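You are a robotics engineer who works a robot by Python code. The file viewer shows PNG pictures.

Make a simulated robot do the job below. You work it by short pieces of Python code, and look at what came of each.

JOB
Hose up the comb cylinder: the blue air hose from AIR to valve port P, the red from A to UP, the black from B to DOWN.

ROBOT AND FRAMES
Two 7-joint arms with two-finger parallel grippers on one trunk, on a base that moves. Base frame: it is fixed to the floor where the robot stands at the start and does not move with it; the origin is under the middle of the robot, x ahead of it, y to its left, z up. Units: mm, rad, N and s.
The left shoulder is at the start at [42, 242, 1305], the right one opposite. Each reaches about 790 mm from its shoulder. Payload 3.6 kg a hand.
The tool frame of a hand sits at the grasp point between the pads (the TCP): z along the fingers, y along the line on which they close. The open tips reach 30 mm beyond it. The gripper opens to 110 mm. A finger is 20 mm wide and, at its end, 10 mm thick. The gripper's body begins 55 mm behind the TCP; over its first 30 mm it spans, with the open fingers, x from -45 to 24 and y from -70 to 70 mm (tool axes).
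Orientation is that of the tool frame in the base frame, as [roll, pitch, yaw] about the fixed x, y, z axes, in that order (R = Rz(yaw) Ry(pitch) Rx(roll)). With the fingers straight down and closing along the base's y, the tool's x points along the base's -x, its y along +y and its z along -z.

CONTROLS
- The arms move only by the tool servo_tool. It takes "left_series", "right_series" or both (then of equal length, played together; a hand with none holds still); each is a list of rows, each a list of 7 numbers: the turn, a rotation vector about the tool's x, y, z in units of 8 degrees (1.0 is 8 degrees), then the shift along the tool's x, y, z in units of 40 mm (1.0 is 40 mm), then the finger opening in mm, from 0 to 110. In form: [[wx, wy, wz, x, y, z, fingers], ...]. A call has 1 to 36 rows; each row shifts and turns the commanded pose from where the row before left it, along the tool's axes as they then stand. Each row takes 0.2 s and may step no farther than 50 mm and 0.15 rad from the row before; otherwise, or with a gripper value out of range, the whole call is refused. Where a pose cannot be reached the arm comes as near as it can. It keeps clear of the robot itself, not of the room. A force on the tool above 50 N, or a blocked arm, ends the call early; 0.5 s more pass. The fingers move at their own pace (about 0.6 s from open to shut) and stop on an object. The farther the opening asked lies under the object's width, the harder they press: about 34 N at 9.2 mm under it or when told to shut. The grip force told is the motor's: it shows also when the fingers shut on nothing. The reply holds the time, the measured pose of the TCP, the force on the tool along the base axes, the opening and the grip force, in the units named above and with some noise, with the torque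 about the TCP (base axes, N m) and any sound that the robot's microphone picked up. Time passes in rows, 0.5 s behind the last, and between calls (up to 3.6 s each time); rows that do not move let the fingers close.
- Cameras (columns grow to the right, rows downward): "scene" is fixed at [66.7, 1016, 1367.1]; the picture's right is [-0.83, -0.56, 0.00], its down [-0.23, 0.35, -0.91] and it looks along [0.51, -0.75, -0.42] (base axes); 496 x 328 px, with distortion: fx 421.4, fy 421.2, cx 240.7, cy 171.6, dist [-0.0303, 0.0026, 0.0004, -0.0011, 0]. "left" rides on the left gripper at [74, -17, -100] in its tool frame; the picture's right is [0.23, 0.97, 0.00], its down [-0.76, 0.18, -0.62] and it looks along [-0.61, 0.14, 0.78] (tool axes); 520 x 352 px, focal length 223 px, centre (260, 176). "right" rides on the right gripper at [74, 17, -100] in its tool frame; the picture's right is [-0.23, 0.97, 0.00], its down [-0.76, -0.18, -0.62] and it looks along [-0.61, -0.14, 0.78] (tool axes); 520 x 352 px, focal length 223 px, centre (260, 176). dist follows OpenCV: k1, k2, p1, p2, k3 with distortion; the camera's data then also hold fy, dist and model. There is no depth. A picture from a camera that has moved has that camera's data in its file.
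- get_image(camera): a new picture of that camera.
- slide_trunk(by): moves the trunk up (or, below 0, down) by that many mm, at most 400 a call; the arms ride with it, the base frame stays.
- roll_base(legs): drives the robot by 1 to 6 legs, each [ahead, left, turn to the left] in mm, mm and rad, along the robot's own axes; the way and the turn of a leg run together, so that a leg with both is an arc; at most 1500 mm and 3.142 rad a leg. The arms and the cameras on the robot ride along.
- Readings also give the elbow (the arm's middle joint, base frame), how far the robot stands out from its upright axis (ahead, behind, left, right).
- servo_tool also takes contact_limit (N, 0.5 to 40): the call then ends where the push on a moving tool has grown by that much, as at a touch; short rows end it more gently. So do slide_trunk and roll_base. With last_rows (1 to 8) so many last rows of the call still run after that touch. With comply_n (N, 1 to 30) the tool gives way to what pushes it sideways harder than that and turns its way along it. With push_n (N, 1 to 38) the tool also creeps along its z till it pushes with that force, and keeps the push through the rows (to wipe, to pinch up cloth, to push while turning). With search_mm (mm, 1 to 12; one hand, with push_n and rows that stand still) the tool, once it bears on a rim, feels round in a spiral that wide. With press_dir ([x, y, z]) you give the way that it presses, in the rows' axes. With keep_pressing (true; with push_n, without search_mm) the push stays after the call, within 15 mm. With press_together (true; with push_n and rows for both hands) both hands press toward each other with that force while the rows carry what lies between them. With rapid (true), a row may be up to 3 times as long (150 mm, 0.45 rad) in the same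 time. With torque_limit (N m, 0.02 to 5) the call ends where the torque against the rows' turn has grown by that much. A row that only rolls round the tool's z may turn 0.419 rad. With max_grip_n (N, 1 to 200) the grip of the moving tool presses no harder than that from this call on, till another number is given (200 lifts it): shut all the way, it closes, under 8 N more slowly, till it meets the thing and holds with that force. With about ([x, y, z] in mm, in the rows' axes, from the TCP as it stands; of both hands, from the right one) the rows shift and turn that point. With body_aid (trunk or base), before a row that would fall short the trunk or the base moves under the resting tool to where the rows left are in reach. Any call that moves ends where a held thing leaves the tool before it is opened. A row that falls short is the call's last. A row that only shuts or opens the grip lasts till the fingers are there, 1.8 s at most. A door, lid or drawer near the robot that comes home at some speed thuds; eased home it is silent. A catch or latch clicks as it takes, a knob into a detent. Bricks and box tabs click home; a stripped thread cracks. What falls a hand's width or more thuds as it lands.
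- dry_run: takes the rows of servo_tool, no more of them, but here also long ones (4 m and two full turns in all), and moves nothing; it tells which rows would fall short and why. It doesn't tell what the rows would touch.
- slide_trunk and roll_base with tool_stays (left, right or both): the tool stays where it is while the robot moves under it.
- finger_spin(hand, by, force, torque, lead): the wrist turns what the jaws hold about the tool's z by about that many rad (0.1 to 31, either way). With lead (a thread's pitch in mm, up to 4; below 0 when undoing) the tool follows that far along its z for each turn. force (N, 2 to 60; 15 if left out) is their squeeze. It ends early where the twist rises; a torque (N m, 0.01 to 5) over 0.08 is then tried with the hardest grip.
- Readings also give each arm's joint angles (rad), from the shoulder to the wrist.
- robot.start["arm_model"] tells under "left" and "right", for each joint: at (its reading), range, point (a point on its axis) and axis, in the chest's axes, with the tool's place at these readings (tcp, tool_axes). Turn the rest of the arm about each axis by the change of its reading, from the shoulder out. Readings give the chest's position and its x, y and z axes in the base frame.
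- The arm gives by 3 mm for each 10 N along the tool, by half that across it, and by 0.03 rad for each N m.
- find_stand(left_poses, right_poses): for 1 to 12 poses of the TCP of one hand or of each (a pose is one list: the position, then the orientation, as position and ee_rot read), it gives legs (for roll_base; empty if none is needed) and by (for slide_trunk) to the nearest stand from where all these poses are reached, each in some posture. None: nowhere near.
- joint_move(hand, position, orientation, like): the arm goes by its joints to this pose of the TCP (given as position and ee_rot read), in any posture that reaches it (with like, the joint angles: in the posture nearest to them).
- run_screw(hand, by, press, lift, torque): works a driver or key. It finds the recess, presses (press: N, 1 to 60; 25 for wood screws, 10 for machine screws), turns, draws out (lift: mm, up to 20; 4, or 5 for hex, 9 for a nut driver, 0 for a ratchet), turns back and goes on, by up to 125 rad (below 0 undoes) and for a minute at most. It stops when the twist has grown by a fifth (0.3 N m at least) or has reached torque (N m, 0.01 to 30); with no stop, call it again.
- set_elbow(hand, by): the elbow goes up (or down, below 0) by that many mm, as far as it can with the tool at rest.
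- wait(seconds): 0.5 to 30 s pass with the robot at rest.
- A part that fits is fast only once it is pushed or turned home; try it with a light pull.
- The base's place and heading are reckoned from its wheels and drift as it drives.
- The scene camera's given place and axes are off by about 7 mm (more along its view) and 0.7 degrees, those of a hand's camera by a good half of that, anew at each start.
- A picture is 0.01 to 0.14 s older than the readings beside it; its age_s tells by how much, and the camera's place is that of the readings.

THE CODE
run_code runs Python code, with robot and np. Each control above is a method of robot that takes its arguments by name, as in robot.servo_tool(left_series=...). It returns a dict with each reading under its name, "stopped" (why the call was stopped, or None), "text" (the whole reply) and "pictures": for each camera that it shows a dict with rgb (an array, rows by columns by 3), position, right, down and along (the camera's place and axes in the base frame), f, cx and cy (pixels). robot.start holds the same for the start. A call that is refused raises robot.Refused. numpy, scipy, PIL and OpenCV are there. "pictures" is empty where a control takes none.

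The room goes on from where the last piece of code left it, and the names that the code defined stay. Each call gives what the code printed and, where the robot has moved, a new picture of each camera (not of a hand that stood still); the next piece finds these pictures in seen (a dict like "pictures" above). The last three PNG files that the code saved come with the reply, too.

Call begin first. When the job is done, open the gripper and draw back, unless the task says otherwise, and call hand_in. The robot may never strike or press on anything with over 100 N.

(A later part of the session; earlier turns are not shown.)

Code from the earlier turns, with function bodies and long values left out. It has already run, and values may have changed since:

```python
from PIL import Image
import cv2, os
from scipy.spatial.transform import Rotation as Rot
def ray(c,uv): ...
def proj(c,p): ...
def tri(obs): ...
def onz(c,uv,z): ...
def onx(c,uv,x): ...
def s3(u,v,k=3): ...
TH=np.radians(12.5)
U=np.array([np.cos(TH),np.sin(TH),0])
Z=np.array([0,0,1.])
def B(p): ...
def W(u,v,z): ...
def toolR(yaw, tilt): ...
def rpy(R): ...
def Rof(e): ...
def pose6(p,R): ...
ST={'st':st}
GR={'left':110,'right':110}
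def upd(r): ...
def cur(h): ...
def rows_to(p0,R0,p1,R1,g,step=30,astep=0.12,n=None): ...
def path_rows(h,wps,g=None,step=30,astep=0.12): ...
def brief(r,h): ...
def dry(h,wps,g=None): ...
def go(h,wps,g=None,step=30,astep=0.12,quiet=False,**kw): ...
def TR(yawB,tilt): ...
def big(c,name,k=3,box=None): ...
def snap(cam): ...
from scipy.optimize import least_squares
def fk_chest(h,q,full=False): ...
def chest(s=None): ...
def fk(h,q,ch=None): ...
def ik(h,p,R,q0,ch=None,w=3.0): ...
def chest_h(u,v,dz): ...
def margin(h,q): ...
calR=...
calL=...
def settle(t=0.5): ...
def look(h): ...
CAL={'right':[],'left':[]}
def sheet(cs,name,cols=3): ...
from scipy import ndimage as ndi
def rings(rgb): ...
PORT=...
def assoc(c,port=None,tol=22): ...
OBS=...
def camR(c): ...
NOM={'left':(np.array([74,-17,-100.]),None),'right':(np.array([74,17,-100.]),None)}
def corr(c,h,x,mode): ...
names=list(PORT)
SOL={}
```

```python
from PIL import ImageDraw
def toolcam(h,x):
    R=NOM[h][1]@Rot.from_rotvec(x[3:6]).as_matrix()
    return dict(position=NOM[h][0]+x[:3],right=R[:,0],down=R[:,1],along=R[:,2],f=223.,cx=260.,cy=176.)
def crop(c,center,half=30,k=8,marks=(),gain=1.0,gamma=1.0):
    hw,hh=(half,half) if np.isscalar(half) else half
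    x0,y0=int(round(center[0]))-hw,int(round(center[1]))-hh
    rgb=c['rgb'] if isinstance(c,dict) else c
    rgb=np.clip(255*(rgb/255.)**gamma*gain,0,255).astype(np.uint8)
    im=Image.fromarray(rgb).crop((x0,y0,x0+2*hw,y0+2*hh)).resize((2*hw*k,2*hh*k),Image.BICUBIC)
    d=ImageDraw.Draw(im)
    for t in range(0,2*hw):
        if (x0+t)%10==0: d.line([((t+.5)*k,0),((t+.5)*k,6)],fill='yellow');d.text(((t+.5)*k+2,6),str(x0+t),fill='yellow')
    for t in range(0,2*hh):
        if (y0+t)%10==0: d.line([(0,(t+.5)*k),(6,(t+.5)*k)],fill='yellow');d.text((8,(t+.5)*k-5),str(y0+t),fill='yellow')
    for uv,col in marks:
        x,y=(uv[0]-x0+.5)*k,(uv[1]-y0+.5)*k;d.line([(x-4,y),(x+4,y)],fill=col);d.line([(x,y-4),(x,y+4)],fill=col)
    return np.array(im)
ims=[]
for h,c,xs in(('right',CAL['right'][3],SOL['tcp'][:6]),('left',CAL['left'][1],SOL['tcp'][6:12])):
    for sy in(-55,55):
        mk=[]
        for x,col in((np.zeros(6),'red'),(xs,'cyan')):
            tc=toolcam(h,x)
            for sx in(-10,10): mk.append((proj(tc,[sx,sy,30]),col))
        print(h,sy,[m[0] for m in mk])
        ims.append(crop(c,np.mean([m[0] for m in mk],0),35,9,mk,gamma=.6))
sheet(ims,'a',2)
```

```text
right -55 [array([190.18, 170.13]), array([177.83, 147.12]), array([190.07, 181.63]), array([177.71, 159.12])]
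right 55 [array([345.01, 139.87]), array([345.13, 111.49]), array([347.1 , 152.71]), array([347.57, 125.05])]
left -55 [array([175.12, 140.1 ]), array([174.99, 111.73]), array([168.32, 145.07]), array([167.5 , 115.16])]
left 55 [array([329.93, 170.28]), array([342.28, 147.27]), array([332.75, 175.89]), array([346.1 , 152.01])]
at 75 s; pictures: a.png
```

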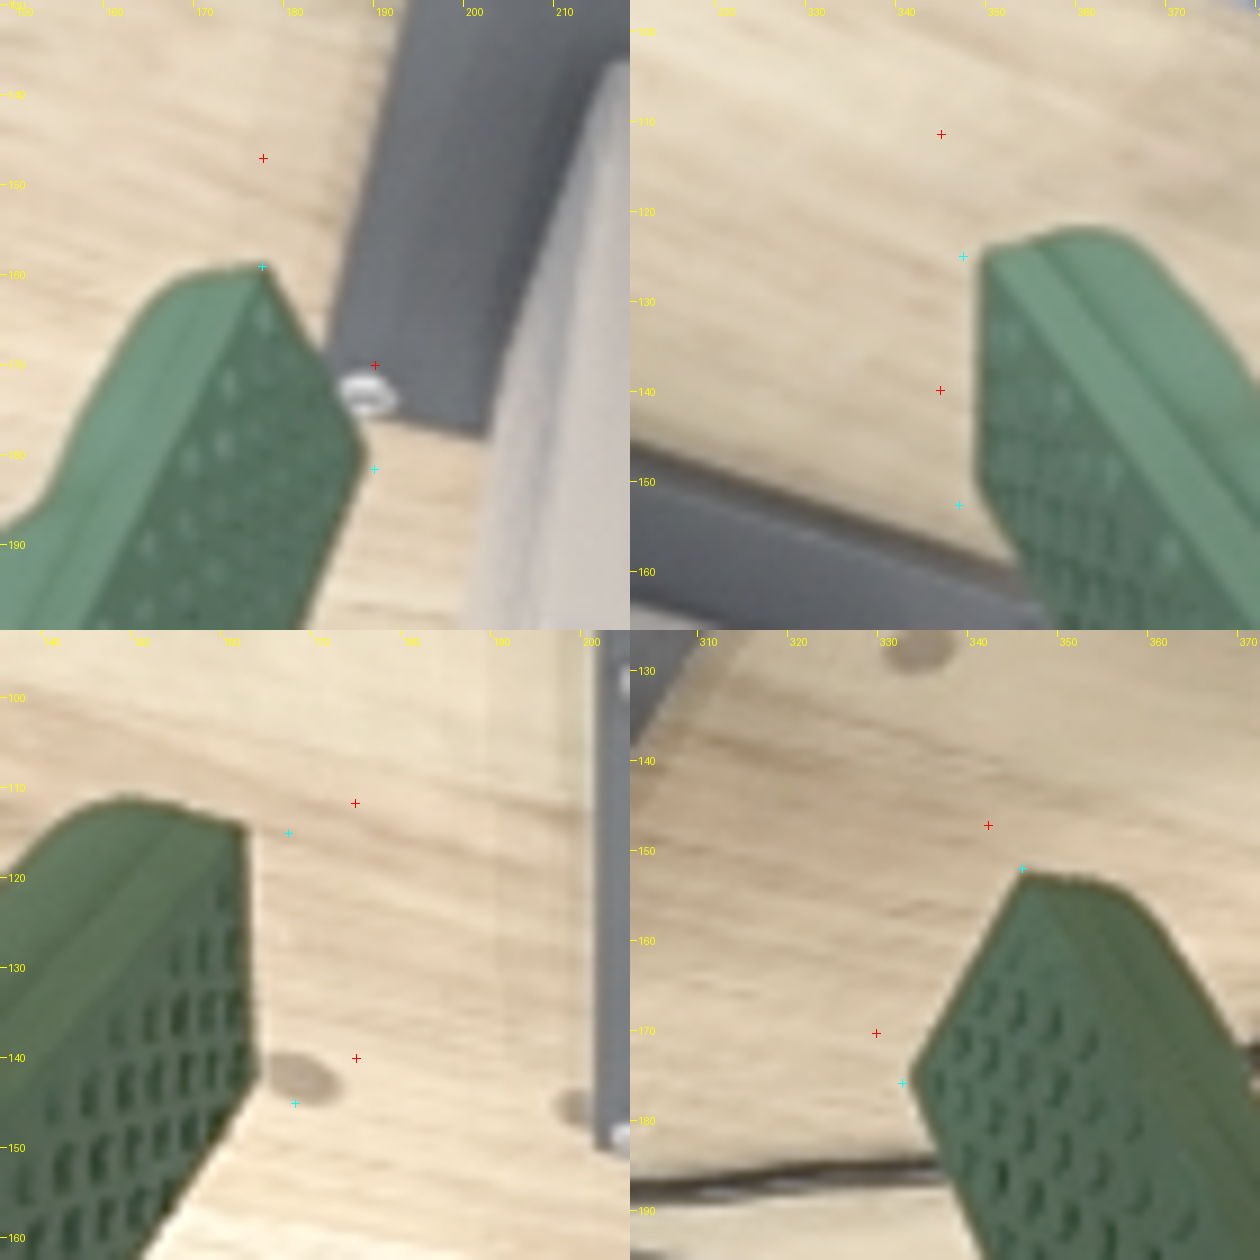

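```python
FING=[('right',-1,1,(177.9,158.8)),('right',-1,-1,(189.3,180.0)),('right',1,1,(349.5,124.0)),('right',1,-1,(348.9,150.5)),
('left',-1,1,(162.9,114.2)),('left',-1,-1,(164.2,142.5)),('left',1,1,(346.2,152.3)),('left',1,-1,(333.4,175.2))]
for mode in('cam','tcp'):
    def f(x):
        res=[]
        for h,c,k,uv in OBS:
            j=names.index(k);res+=list(proj(corr(c,h,x[:6] if h=='right' else x[6:12],mode),x[12+3*j:15+3*j])-uv)
        for h,sy,sx,uv in FING:
            res+=list(proj(toolcam(h,x[:6] if h=='right' else x[6:12]),[sx*x[30],sy*x[31],30])-uv)
        return np.r_[res,x[:3]/8,x[3:6]/.02,x[6:9]/8,x[9:12]/.02,(x[31]-55)*1]
    s=least_squares(f,np.r_[SOL[mode][:30],9.5,55]);SOL[mode]=s.x
    print(mode,'rms',np.sqrt(np.mean(s.fun[:-29]**2)),s.fun[-29:-13],'R',s.x[:3],np.degrees(s.x[3:6]),'L',s.x[6:9],np.degrees(s.x[9:12]),s.x[30:])
    for j,k in enumerate(names): print('  ',k,B(s.x[12+3*j:15+3*j]))
```

```text
cam rms 0.4843725435062763 [-0.18 -0.16  0.03 -0.12 -0.03  0.14  0.03 -0.18  0.17 -0.11 -0.13  0.25 -0.45  0.24 -0.3   0.16] R [ 4.3  -0.5   5.12] [ 0.42  0.16 -0.24] L [-3.42  2.4   9.68] [0.38 0.17 0.01] [ 9.42 55.94]
   AIR [714.6  405.34 878.98]
   P [712.15 181.05 878.52]
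   A [711.48 126.   878.68]
   B [710.92  70.87 878.8 ]
   DOWN [ 707.85 -138.82  879.7 ]
   UP [ 704.89 -226.78  881.67]
tcp rms 0.46556858818360064 [-0.3  -0.04 -0.06  0.03 -0.18  0.34 -0.19  0.    0.23  0.11  0.18  0.41  0.12 -0.23  0.2  -0.33] R [ 4.6  -0.9   5.46] [ 0.32  0.35 -0.21] L [-2.37  2.59 10.75] [-0.23 -0.09  0.14] [ 9.43 55.85]
   AIR [713.4  405.05 879.99]
   P [712.45 180.84 878.78]
   A [710.96 125.84 879.28]
   B [710.46  71.1  879.2 ]
   DOWN [ 708.59 -138.59  879.  ]
   UP [ 706.69 -227.22  879.77]
at 75 s; pictures: none, as the robot has not moved
```

```python
XC={'right':SOL['tcp'][:6].copy(),'left':SOL['tcp'][6:12].copy()}
for j,k in enumerate(names): PORT[k]=SOL['tcp'][12+3*j:15+3*j].copy()
def cc(c,h): return dict(corr(c,h,XC[h],'tcp'),h=h)
def lk(h): return cc(look(h),h)
CL=[cc(c,'left') for c in CAL['left']];CR=[cc(c,'right') for c in CAL['right']]
blk=W(640,350,827);blu=W(605,222,827)
ims=[crop(c,proj(c,blk),(45,28),6,[(proj(c,blk),'red')],gamma=.7) for c in (CL[1],CL[3],CL[4],CL[6],CR[7],CL[5])]
sheet(ims,'a',3)
ims=[crop(c,proj(c,blu),(45,35),6,[(proj(c,blu),'red')],gamma=.8) for c in (CR[2],CR[3],CR[4],CR[7],CL[3],CL[5])]
sheet(ims,'b',3)
```

```text
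at 75 s; pictures: a.png, b.png
```

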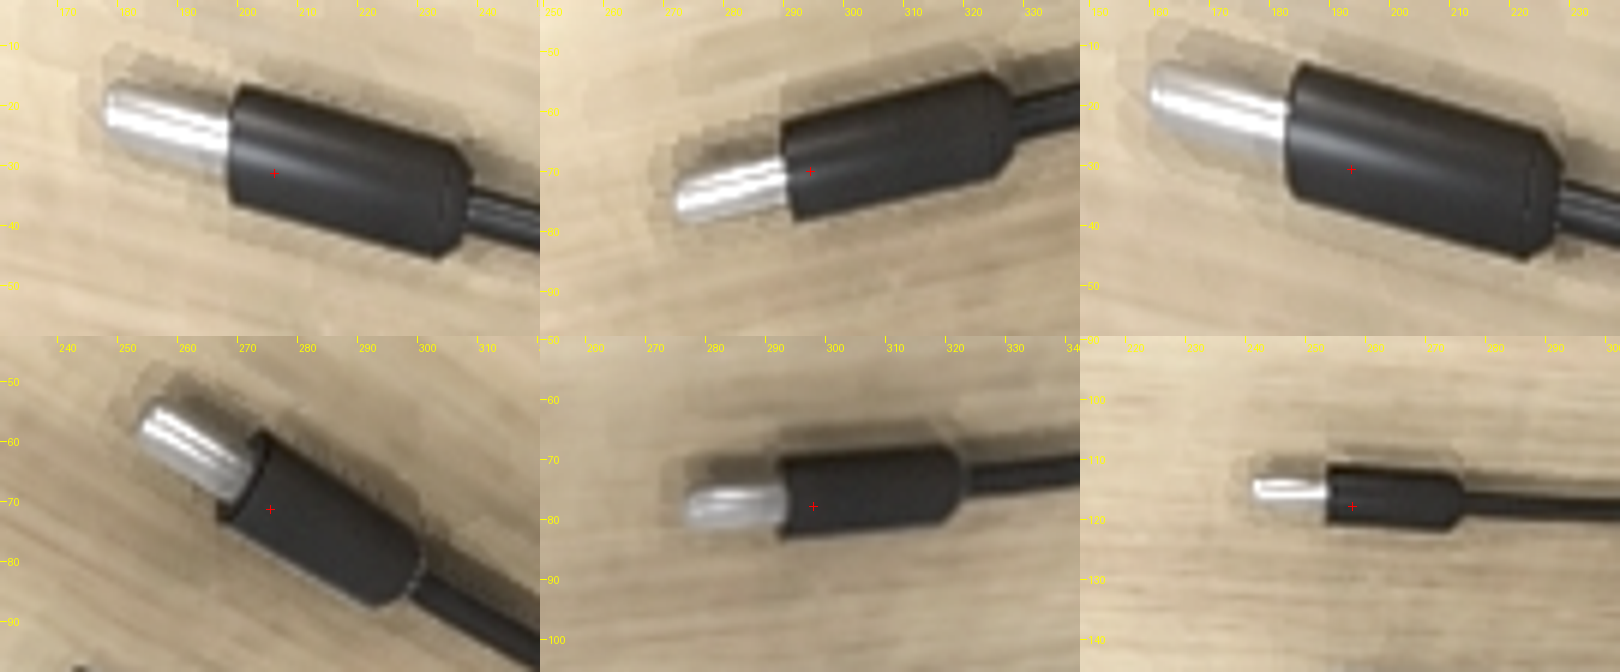

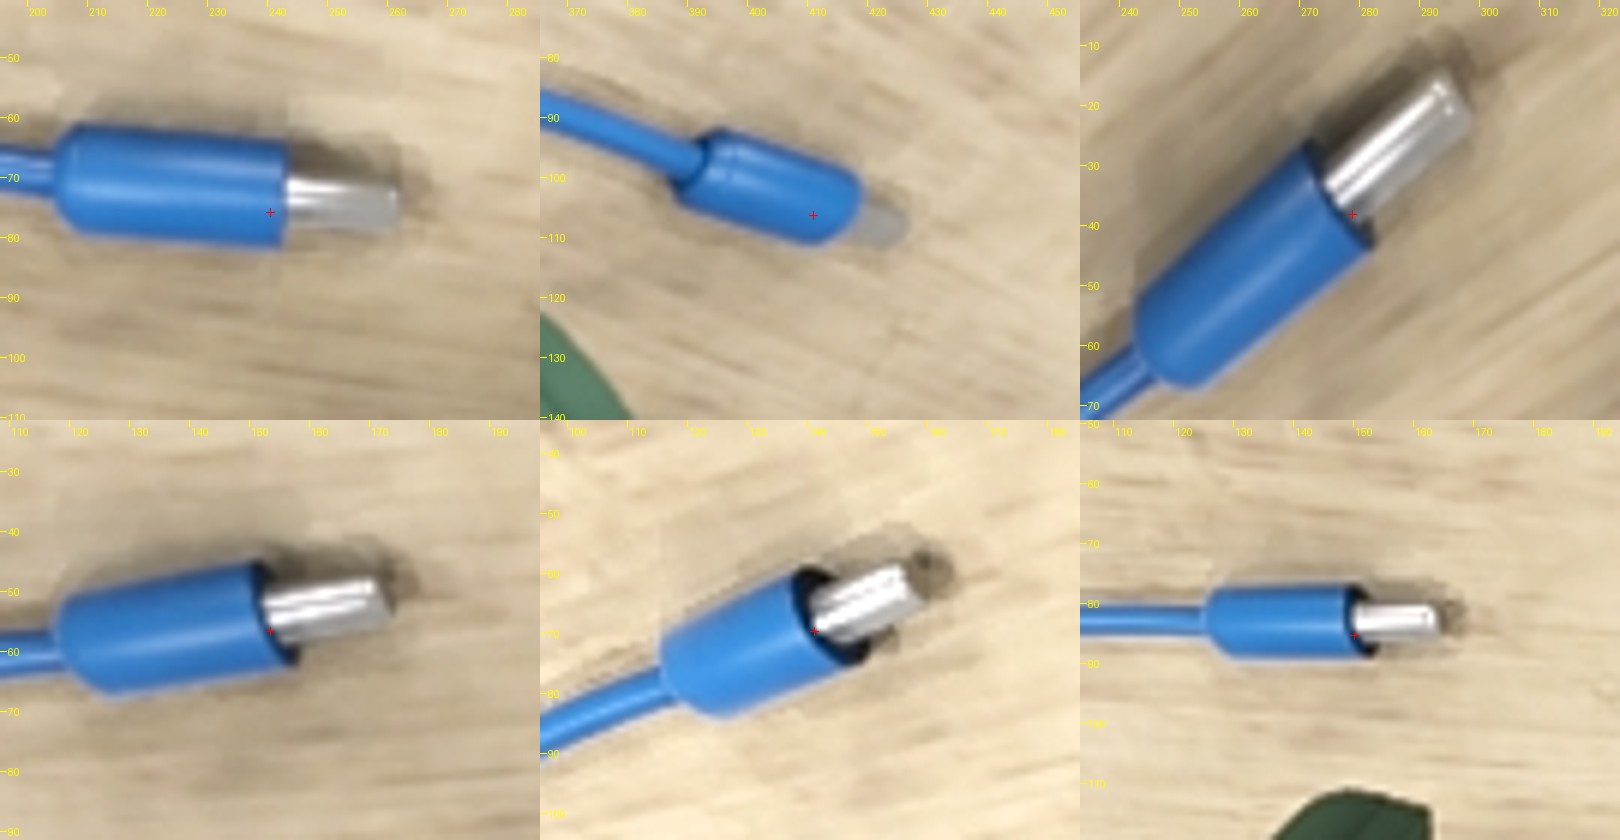

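```python
bt=tri([(CL[1],(177.6,21.3)),(CL[3],(272,75.6)),(CL[4],(160,18.7)),(CL[6],(254.7,55.7)),(CR[7],(276.3,78.3)),(CL[5],(241,115.3))])
bf=tri([(CL[1],(199.5,26.5)),(CL[3],(290.7,70)),(CL[4],(184.5,24.3)),(CL[6],(270.7,65.7)),(CR[7],(292.5,77)),(CL[5],(253.5,115.8))])
bb=tri([(CL[1],(238,36.8)),(CL[3],(328,60.8)),(CL[4],(228,36)),(CL[6],(298.5,82.5)),(CR[7],(323,73.5)),(CL[5],(276.3,117.5))])
for t in(bt,bf,bb):print(B(t[0]),t[1])
ut=tri([(CR[2],(262,75.2)),(CR[3],(423.8,108.7)),(CR[4],(296,18.5)),(CR[7],(171.3,52)),(CL[3],(155.5,61.7)),(CL[5],(163,82.7))])
uf=tri([(CR[2],(242.8,73.3)),(CR[4],(276.7,35)),(CR[7],(154,53.7)),(CL[3],(142.8,67)),(CL[5],(151,82.8))])
ub=tri([(CR[2],(204.5,69.2)),(CR[3],(391,97.2)),(CR[4],(245,61.5)),(CR[7],(118.5,59.7)),(CL[3],(117.5,77.5)),(CL[5],(126.5,83))])
for t in(ut,uf,ub):print(B(t[0]),t[1])
for c,p,w in((CL[1],bf[0],19.5),(CR[2],uf[0],18.2),(CR[2],ut[0],9.3)): print(w*((p-c['position'])@c['along'])/223)
```

```text
[639.2  328.42 825.59] [[0.0, 0.4], [-2.7, -1.2], [1.9, 1.3], [-0.0, 0.7], [0.2, -0.0], [0.3, 0.3]]
[638.81 344.58 825.66] [[-0.1, 0.5], [-2.8, -0.6], [1.7, 1.6], [0.6, 0.4], [0.2, -0.5], [0.3, 0.4]]
[638.16 374.46 826.57] [[0.2, 0.3], [-3.0, -0.7], [1.4, 1.0], [0.5, 0.5], [-0.3, 0.3], [0.5, 0.1]]
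[601.98 238.17 826.19] [[-1.4, -0.2], [0.2, -0.1], [1.7, -0.2], [0.1, -1.0], [-1.3, -0.5], [0.5, 0.8]]
[603.51 222.84 825.  ] [[-1.1, -0.4], [1.7, -1.0], [0.1, -0.2], [-1.2, -0.4], [0.2, 0.6]]
[604.74 193.33 826.55] [[-0.3, 0.3], [-0.2, -0.4], [1.4, -0.0], [0.9, -0.6], [-1.1, -0.7], [-0.6, 0.5]]
14.831217372607806
14.767528143653507
7.620857261176452
at 75 s; pictures: none, as the robot has not moved
```

```python
def onu(c,uv,u):
    o,d=ray(c,uv);return o+d*(u-o@U)/(d@U)
print('AIR top corners',B(onu(CL[1],(209,183),713.5)),B(onu(CL[1],(286,200),714)))
print('knob top',B(tri([(CL[1],(240,236)),(CL[5],(292,244)),(CL[6],(254,233))])[0]))
print('plate',B(onz(CL[1],(203,88),826)),B(onz(CL[1],(317,113),826)))
print('valve top',B(onu(CR[1],(180,209),711)),B(onu(CR[1],(339,180),713)))
print('solenoid',B(tri([(CR[1],(283,232)),(CR[0],(268,198)),(CR[6],(288,238))])[0]))
def TR3(yaw,tilt,roll=0):
    f=toolR(TH+np.radians(yaw),0)[:,0]*-1
    return Rot.from_rotvec(f*np.radians(roll)).as_matrix()@TR(yaw,tilt)
Rg=TR3(-90,3,6);print(B(Rg[:,2]))
gp=W(638.5,361,826)
r=go('left',[(gp-Rg[:,2]*25+Z*70,Rg)],g=40)
c=lk('left');big(c,'a',2)
```

```text
AIR top corners [713.5  370.67 916.95] [714.   438.95 920.91]
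knob top [742.08 404.33 949.48]
plate [693.75 347.37 826.  ] [692.65 464.83 826.  ]
valve top [711.    45.58 917.85] [713.   210.85 913.8 ]
solenoid [750.98 147.89 945.05]
[ 0.1  -0.05 -0.99]
[left] t=76.7 B=[634.43 361.25 918.6 ] yawB=-89.5 tilt=3.0 roll=6.0 F_B=[-0.63 -0.07  0.1 ] gap=39.9 grip=0.1 q=[ 1.81  0.14 -1.55  1.19  2.07 -1.81  0.06] stopped=None
   > left joints allow a turn about the tool's z of: [3.142, -3.491]
at 77 s; pictures: scene, left, a.png
```

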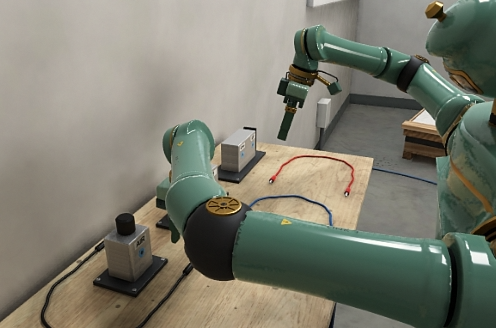

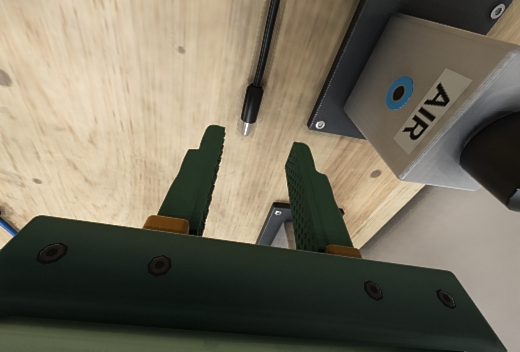

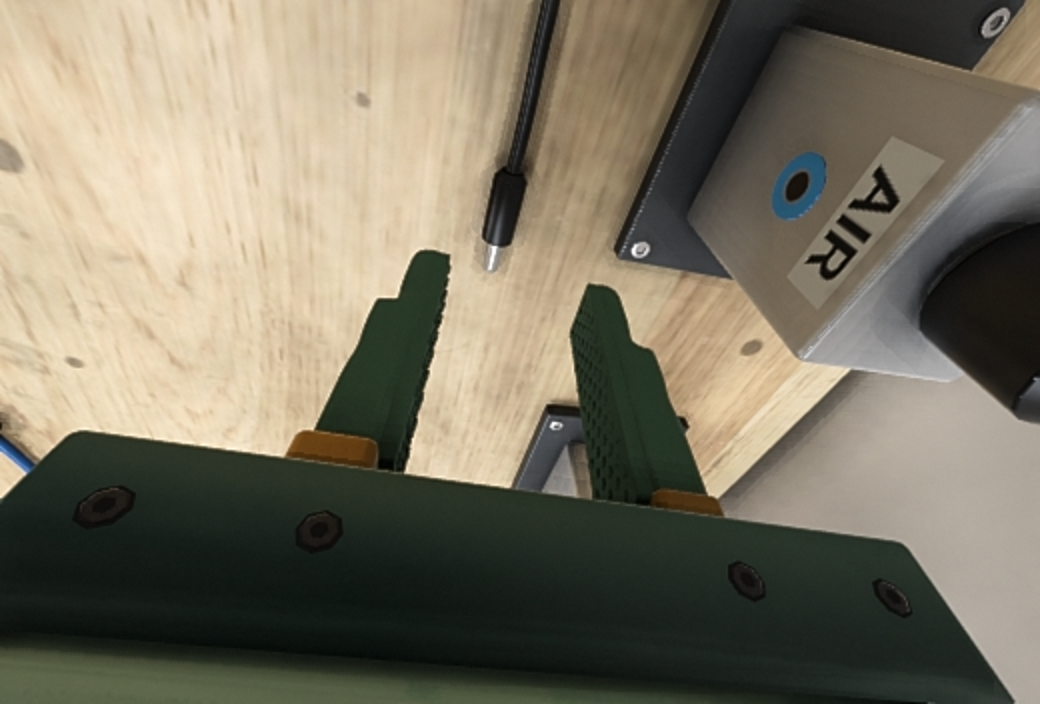

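```python
for uv in[(245.7,134.5),(249,120.5),(255.3,86)]: print(B(onz(c,uv,826)))
r=go('left',[(gp-Rg[:,2]*25+Z*25,Rg)],g=30)
c=lk('left')
r=go('left',[(gp-Rg[:,2]*25+Z*10,Rg)],contact_limit=4)
r=go('left',[(gp-Rg[:,2]*25-Z*3,Rg)],step=1.0,contact_limit=3)
c2=lk('left');brief(ST['st'],'left');sheet([c,c2],'a',2)
```

```text
[639.52 328.97 826.  ]
[639.65 343.48 826.  ]
[638.5  373.85 826.  ]
[left] t=78.1 B=[640.38 361.77 874.8 ] yawB=-89.9 tilt=3.0 roll=5.9 F_B=[-1.11 -0.37  1.3 ] gap=30.2 grip=0.1 q=[ 1.72  0.13 -1.55  1.16  1.97 -1.74 -0.  ] stopped=None
   > left joints allow a turn about the tool's z of: [2.967, -3.491]
[left] t=79.6 B=[636.65 361.57 860.6 ] yawB=-90.5 tilt=2.8 roll=6.2 F_B=[-0.6   0.54  0.3 ] gap=30.2 grip=0.1 q=[ 1.72  0.14 -1.59  1.18  1.95 -1.7  -0.  ] stopped=None
   > left joints allow a turn about the tool's z of: [2.967, -3.491]
[left] t=82.4 B=[633.66 362.85 853.  ] yawB=-90.0 tilt=3.1 roll=6.3 F_B=[-0.39  0.09  0.7 ] gap=30.2 grip=0.1 q=[ 1.7   0.15 -1.59  1.2   1.92 -1.68  0.  ] stopped=stopped in row 12 (left hand): the force on the tool changed by as much as was asked; the commanded pose now lies on the row's line, as far along as the tool got
   > left joints allow a turn about the tool's z of: [2.967, -3.491]
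   > stopped in row 12 (left hand): the force on the tool changed by as much as was asked; the commanded pose now lies on the row's line, as far along as the tool got
[left] t=82.9 B=[633.73 362.73 853.1 ] yawB=-90.0 tilt=3.1 roll=6.3 F_B=[-0.42  0.4   0.2 ] gap=30.2 grip=0.1 q=[ 1.7   0.15 -1.59  1.2   1.92 -1.68  0.  ] stopped=None
at 83 s; pictures: scene, left, a.png
```

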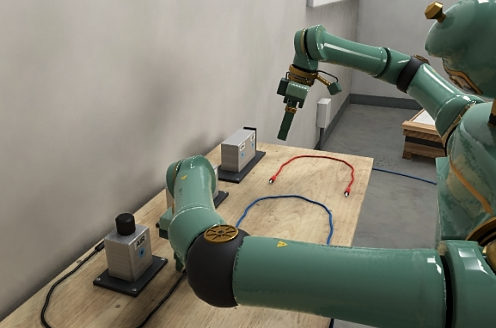

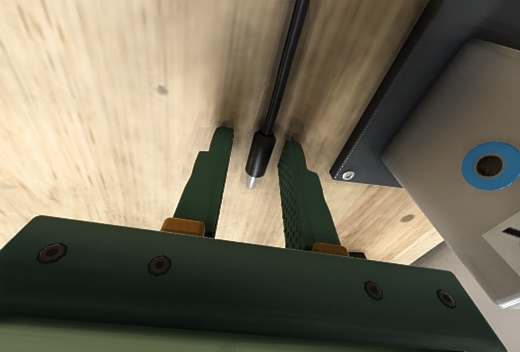

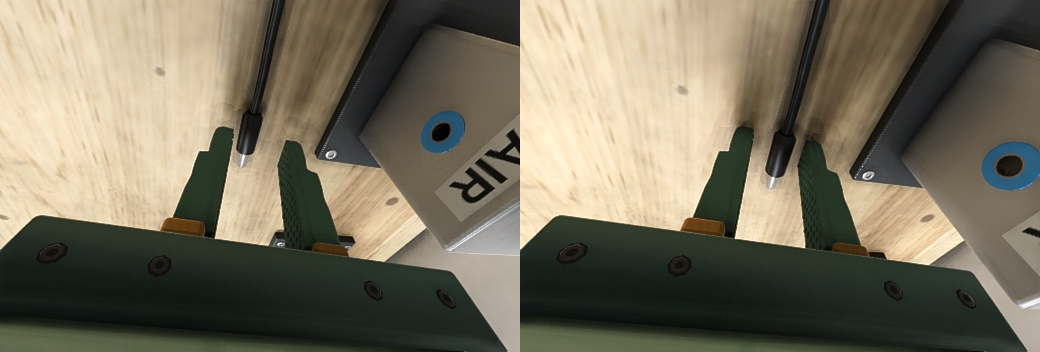

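```python
def grip(h,g,n=4,**kw):
    GR[h]=g
    r=upd(robot.servo_tool(**{h+'_series':[[0,0,0,0,0,0,g]]*n},**kw));brief(r,h);return r
grip('left',0);c=lk('left')
p,R=cur('left')
r=go('left',[(p+Z*60-U*10,R)],step=10);c2=lk('left');sheet([c,c2],'a',2)
```

```text
[left] t=84.1 B=[633.86 363.32 853.5 ] yawB=-90.0 tilt=3.1 roll=6.3 F_B=[ 0.37 -0.18  1.9 ] gap=11.8 grip=34.2 q=[ 1.7   0.15 -1.59  1.2   1.92 -1.68  0.  ] stopped=None
   > left joints allow a turn about the tool's z of: [2.967, -3.491]
[left] t=86.4 B=[622.26 362.72 911.9 ] yawB=-90.0 tilt=3.1 roll=6.3 F_B=[ 1.14  0.05 -0.6 ] gap=11.8 grip=33.8 q=[ 1.81  0.18 -1.57  1.28  2.05 -1.78  0.1 ] stopped=None
   > left joints allow a turn about the tool's z of: [3.316, -3.491]
at 87 s; pictures: scene, left, a.png
```

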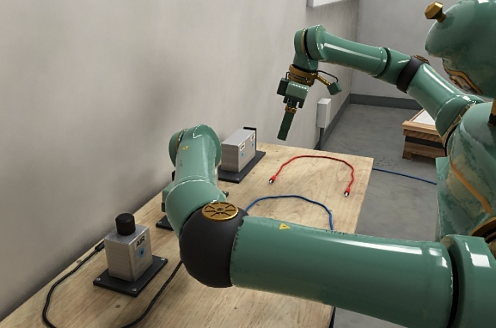

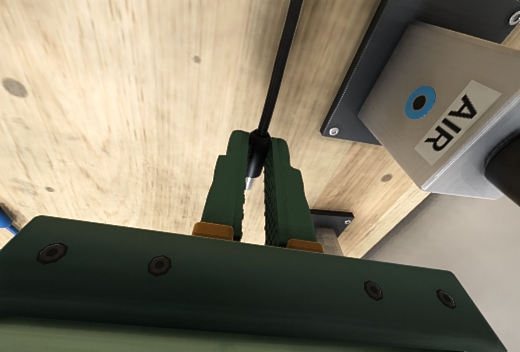

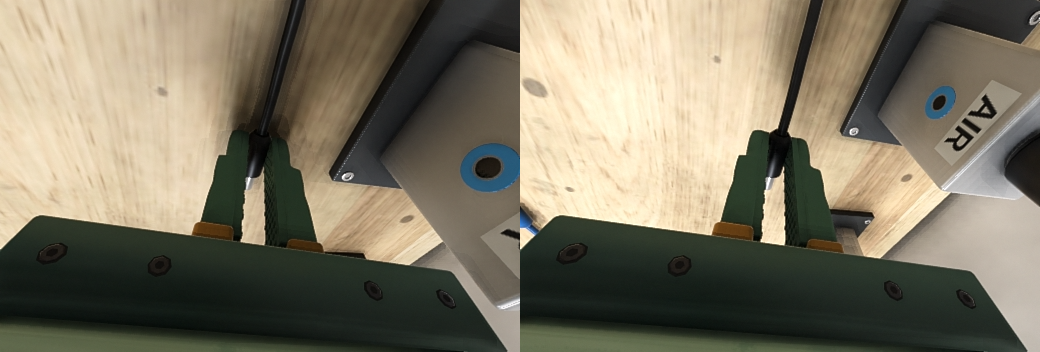

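```python
go('right',[(W(580,200,1090),TR(45,15))])
print(dry('left',[(W(560,520,1000),TR(-110,0)),(W(500,640,1080),TR(-130,0))]))
r=go('left',[(W(560,520,1000),TR(-110,0))],step=15)
a=lk('right');b=lk('left')
r=go('left',[(W(500,640,1080),TR(-130,0))],step=15)
c=lk('right');d=lk('left');sheet([a,b,c,d],'a',2)
```

```text
[right] t=88.8 B=[ 580.11  199.88 1091.2 ] yawB=44.9 tilt=14.7 roll=0.1 F_B=[0.04 0.2  0.  ] gap=110.1 grip=0.1 q=[ 2.16  0.65 -1.5   1.63  2.44 -1.93  0.86] stopped=None
   > right joints allow a turn about the tool's z of: [2.793, -4.538]
every row is in reach
[left] t=91.9 B=[ 560.98  518.78 1001.7 ] yawB=-110.1 tilt=0.2 roll=-0.2 F_B=[ 0.01 -0.41  0.4 ] gap=11.8 grip=34.0 q=[ 2.    0.65 -1.54  1.7   2.46 -2.1  -0.13] stopped=None
   > left joints allow a turn about the tool's z of: [3.316, -3.84]
[left] t=95.5 B=[ 500.53  639.73 1077.  ] yawB=-129.9 tilt=0.1 roll=0.1 F_B=[-0.55  0.74 -0.1 ] gap=11.8 grip=34.2 q=[ 2.19  1.01 -1.51  1.87  2.8  -2.39 -0.44] stopped=None
   > left joints allow a turn about the tool's z of: [2.618, -4.014]
at 97 s; pictures: scene, right, left, a.png
```

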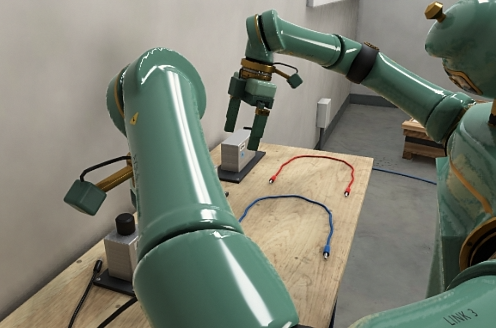

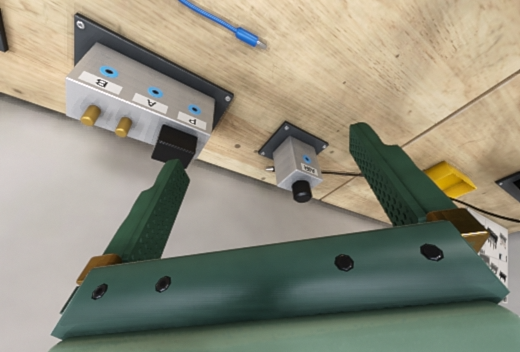

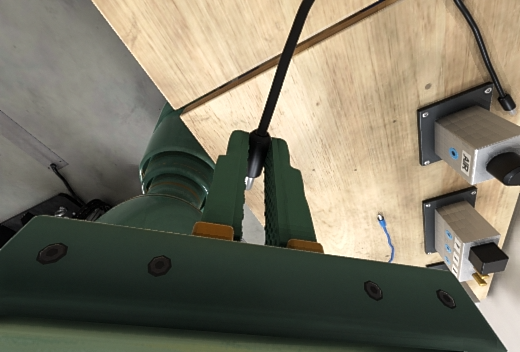

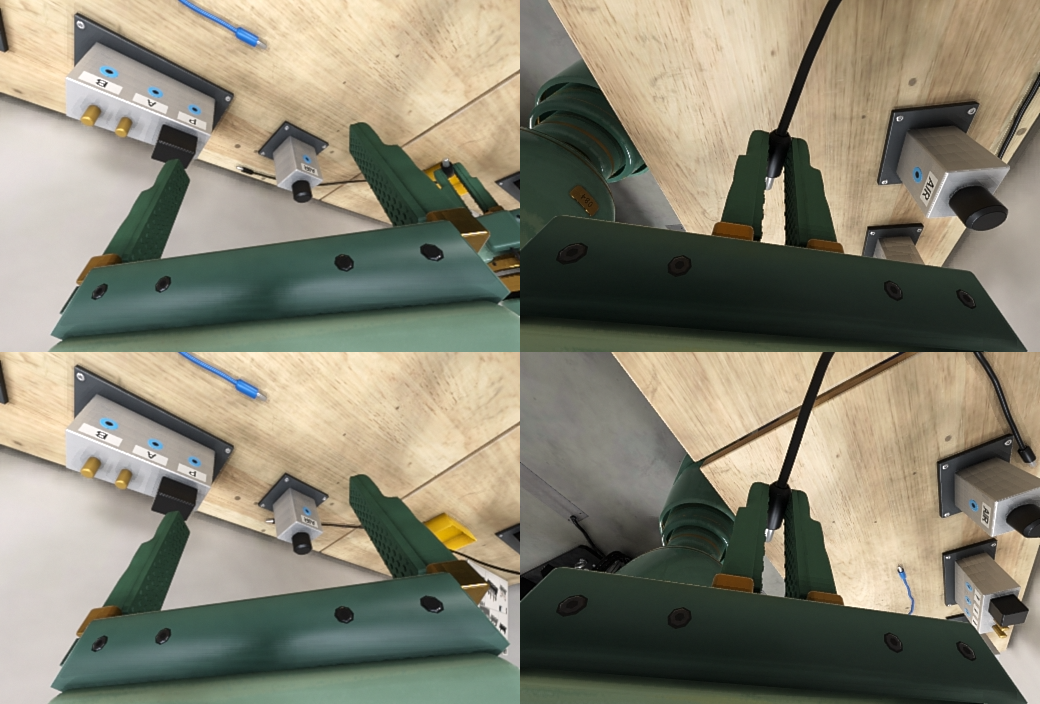

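```python
print(B(onz(d,(506,103),827)))
print(dry('left',[(W(470,760,1080),TR(-160,0)),(W(400,760,1100),TR(-160,0))]))
r=go('left',[(W(470,760,1080),TR(-160,0))],step=15)
a=lk('right');b=lk('left');sheet([a,b],'a',2)
```

```text
[817.61 415.69 827.  ]
left hand would fall short: row 5, 6 (row 5: joint 1, 5 at its end (1 is at the shoulder); short by 4.0 mm and 0.0 rad; another posture of the arm reaches the last pose; with body_aid the robot looks for a place from which the rows are in reach)
[left] t=98.8 B=[ 468.66  762.13 1078.9 ] yawB=-160.0 tilt=0.3 roll=-0.1 F_B=[-0.05 -0.71 -0.5 ] gap=11.8 grip=34.2 q=[ 2.35  1.3  -1.68  1.84  2.84 -2.53 -1.2 ] stopped=None
   > left joints allow a turn about the tool's z of: [1.745, -4.538]
at 100 s; pictures: scene, left, a.png
```

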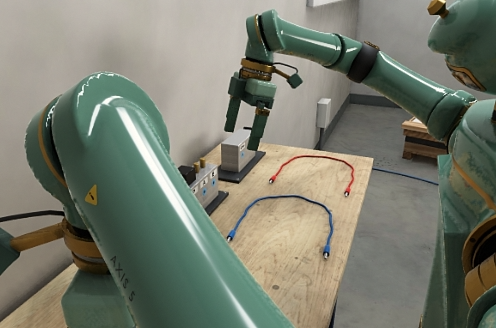

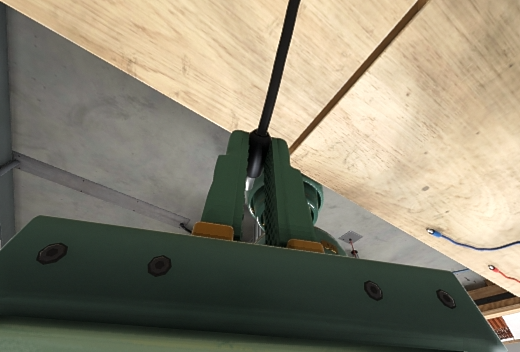

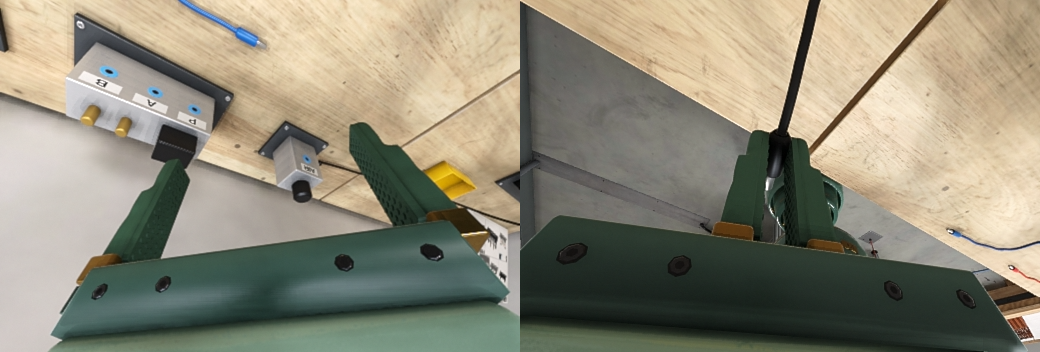

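```python
print(B(onz(a,(321,163),827)))
r=upd(robot.slide_trunk(by=110));brief(r,'left')
print(dry('left',[(W(420,700,1190),TR(-160,0))]))
r=go('left',[(W(420,700,1190),TR(-160,0))],step=15)
go('right',[(W(580,280,1120),TR(55,10))])
a=lk('right');b=lk('left');sheet([a,b],'a',2)
```

```text
[748.01 496.46 827.  ]
[left] t=101.9 B=[ 469.23  760.98 1190.5 ] yawB=-160.1 tilt=-0.1 roll=-0.3 F_B=[-0.41 -0.01 -0.4 ] gap=11.8 grip=33.9 q=[ 2.09  1.2  -1.53  1.7   2.8  -2.56 -1.21] stopped=None
every row is in reach
[left] t=103.9 B=[ 418.26  699.25 1190.5 ] yawB=-159.8 tilt=0.3 roll=0.3 F_B=[ 1.   -0.12 -0.5 ] gap=11.8 grip=34.1 q=[ 2.17  1.23 -1.6   1.99  2.83 -2.42 -1.05] stopped=None
   > left joints allow a turn about the tool's z of: [1.92, -4.538]
[right] t=105.3 B=[ 579.85  280.96 1122.1 ] yawB=55.1 tilt=9.8 roll=0.0 F_B=[0.73 0.04 0.6 ] gap=110.1 grip=0.2 q=[ 1.85  0.36 -1.54  1.38  2.27 -1.83  0.64] stopped=None
   > right joints allow a turn about the tool's z of: [2.967, -4.189]
at 106 s; pictures: scene, right, left, a.png
```

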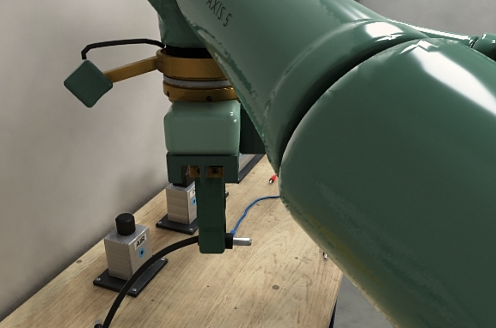

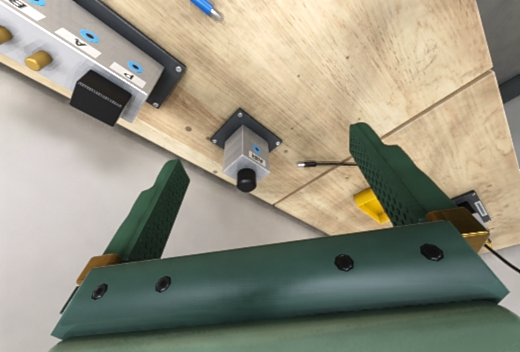

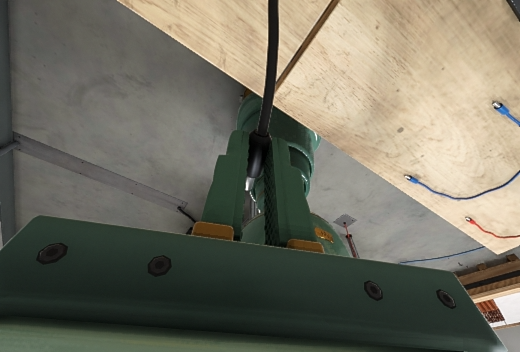

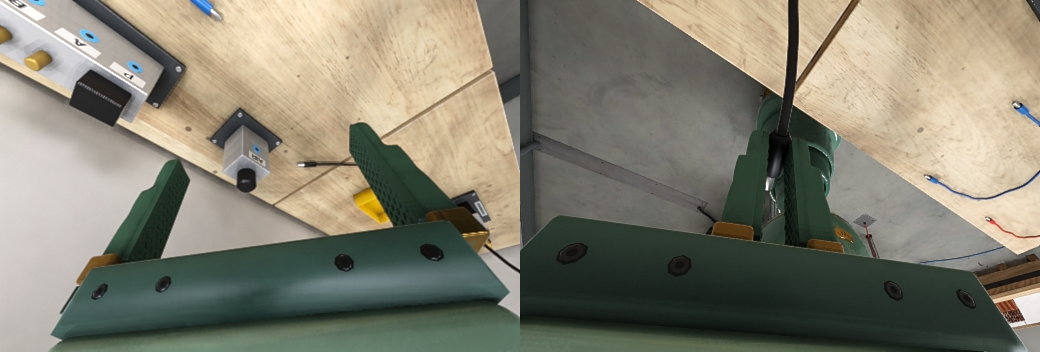

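```python
print(B(onz(a,(297,164),827)),B(onz(a,(316,164),827)))
go('right',[(W(560,130,1100),TR(65,10))])
wps=[(W(430,580,1080),TR(-135,0)),(W(425,470,950),TR(-110,3))]
print(dry('left',wps))
r=go('left',wps,step=15)
a=lk('right');b=lk('left');sheet([a,b],'a',2)
```

```text
[720.59 542.09 827.  ] [690.88 577.25 827.  ]
[right] t=107.9 B=[ 557.96  128.58 1101.3 ] yawB=65.1 tilt=10.1 roll=0.3 F_B=[-0.6  -0.38  0.7 ] gap=110.1 grip=0.1 q=[ 1.76  0.78 -1.47  1.6   2.29 -1.9   0.29] stopped=None
   > right joints allow a turn about the tool's z of: [3.316, -3.84]
every row is in reach
[left] t=112.9 B=[429.23 471.06 948.1 ] yawB=-110.2 tilt=2.7 roll=-0.1 F_B=[ 0.76 -0.27 -0.3 ] gap=11.8 grip=33.8 q=[ 1.61  0.63 -1.76  2.03  1.91 -1.61 -0.02] stopped=None
   > left joints allow a turn about the tool's z of: [3.142, -3.142]
at 114 s; pictures: scene, right, left, a.png
```

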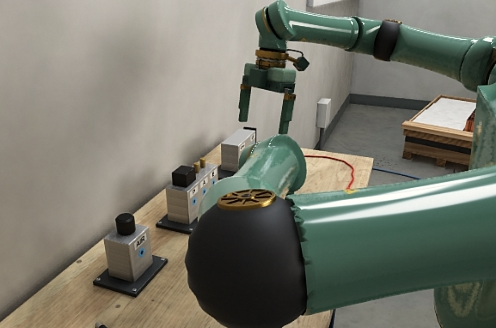

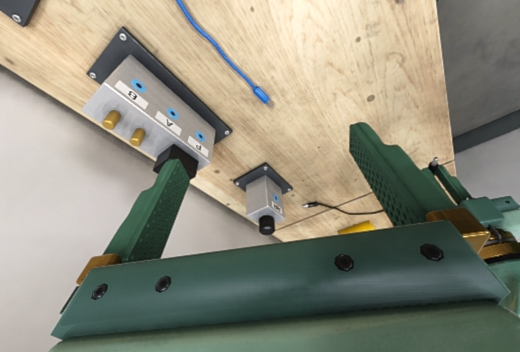

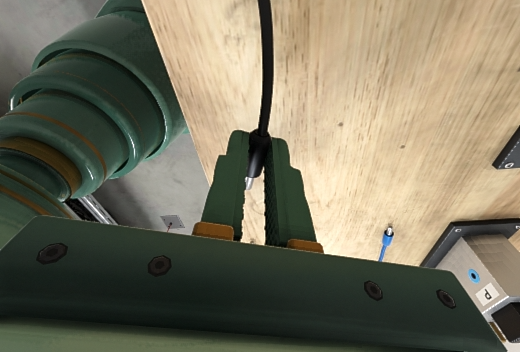

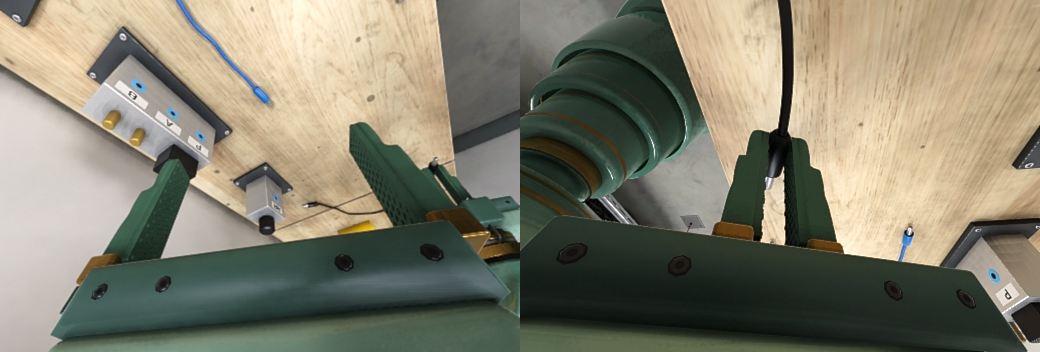

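```python
r=go('left',[(W(435,410,868),TR(-105,3))],step=12)
settle();p,R=cur('left')
r=go('left',[(np.r_[p[:2],850],R)],step=1.5,contact_limit=3)
grip('left',28)
p,R=cur('left')
r=go('left',[(p+Z*60,R)],step=12)
b=lk('left')
r=go('left',[(W(480,600,1120),TR(-10,5))],g=110)
a=lk('left');sheet([b,a],'a',2)
```

```text
[left] t=116.1 B=[432.65 411.62 867.  ] yawB=-104.7 tilt=3.3 roll=0.1 F_B=[-0.22 -0.05 -0.5 ] gap=11.7 grip=34.1 q=[ 1.43  0.42 -1.8   1.81  1.71 -1.5   0.07] stopped=None
   > left joints allow a turn about the tool's z of: [3.142, -2.967]
[left] t=119.4 B=[432.21 409.66 853.2 ] yawB=-104.7 tilt=3.3 roll=0.1 F_B=[ 0.8  -0.08 -1.1 ] gap=11.7 grip=34.2 q=[ 1.4   0.41 -1.8   1.78  1.67 -1.48  0.06] stopped=None
   > left joints allow a turn about the tool's z of: [2.967, -2.967]
[left] t=120.6 B=[432.58 409.48 852.7 ] yawB=-104.7 tilt=3.3 roll=0.1 F_B=[ 0.39 -0.09 -0.4 ] gap=27.8 grip=0.1 q=[ 1.4   0.41 -1.8   1.78  1.67 -1.48  0.05] stopped=None
   > left joints allow a turn about the tool's z of: [2.967, -2.967]
[left] t=122.0 B=[432.93 409.2  911.8 ] yawB=-104.7 tilt=3.3 roll=0.1 F_B=[0.52 0.5  0.2 ] gap=27.8 grip=0.0 q=[ 1.53  0.43 -1.77  1.88  1.82 -1.55  0.12] stopped=None
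   > left joints allow a turn about the tool's z of: [3.142, -2.967]
[left] t=125.7 B=[ 480.91  601.16 1122.1 ] yawB=-10.1 tilt=4.9 roll=0.1 F_B=[-0.76  0.27  0.2 ] gap=109.5 grip=0.2 q=[ 2.19  0.94 -1.91  1.97  2.36 -1.78  1.37] stopped=None
   > left joints allow a turn about the tool's z of: [5.061, -1.92]
at 126 s; pictures: scene, left, a.png
```

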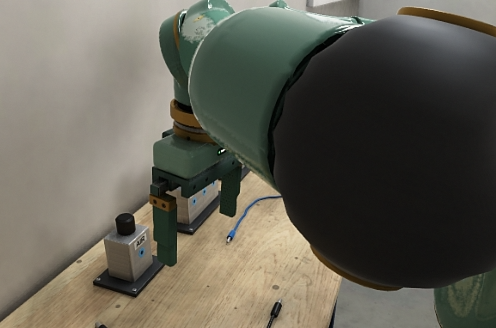

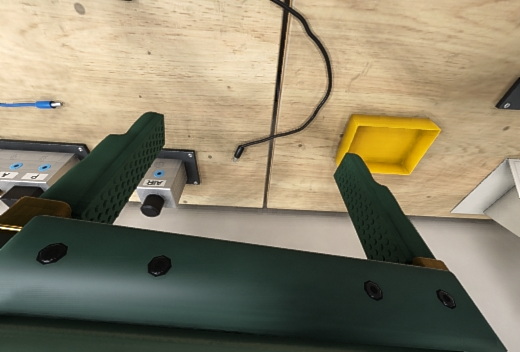

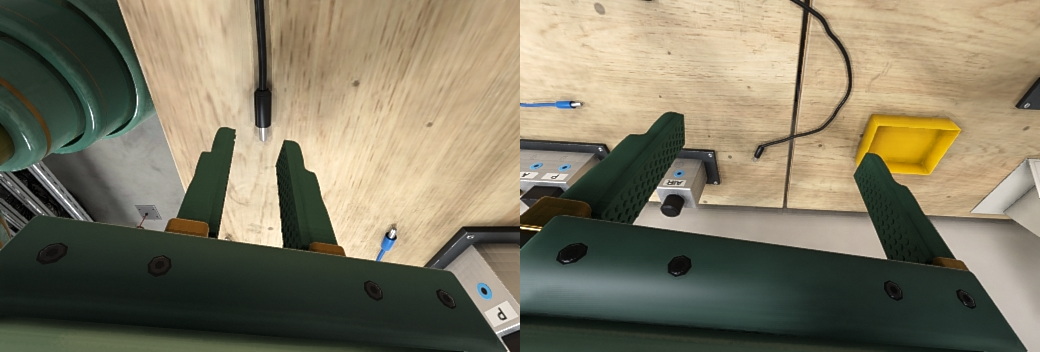

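```python
gp=W(383,190,827);Rg=TR(90,10)
wps=[(W(450,170,1020),Rg),(gp-Rg[:,2]*25+Z*60,Rg)]
print(dry('right',wps+[(gp-Rg[:,2]*25,Rg)]))
r=go('right',wps,g=40)
c=lk('right');print(ST['st']['chest position'],B(ST['st']['right_elbow']))
Image.fromarray(crop(c,proj(c,gp),(50,50),8,[(proj(c,gp),'red')])).save('a.png')
```

```text
every row is in reach
[right] t=128.8 B=[384.9  187.02 910.6 ] yawB=90.0 tilt=9.8 roll=-0.3 F_B=[-0.81 -0.43  0.4 ] gap=40.3 grip=0.1 q=[ 1.26  0.9  -1.54  2.21  1.68 -1.57  0.2 ] stopped=None
   > right joints allow a turn about the tool's z of: [2.793, -3.142]
[-5.0, 361.0, 1222.9] [ 287.7 -119.3 1132.8]
at 129 s; pictures: scene, right, a.png
```

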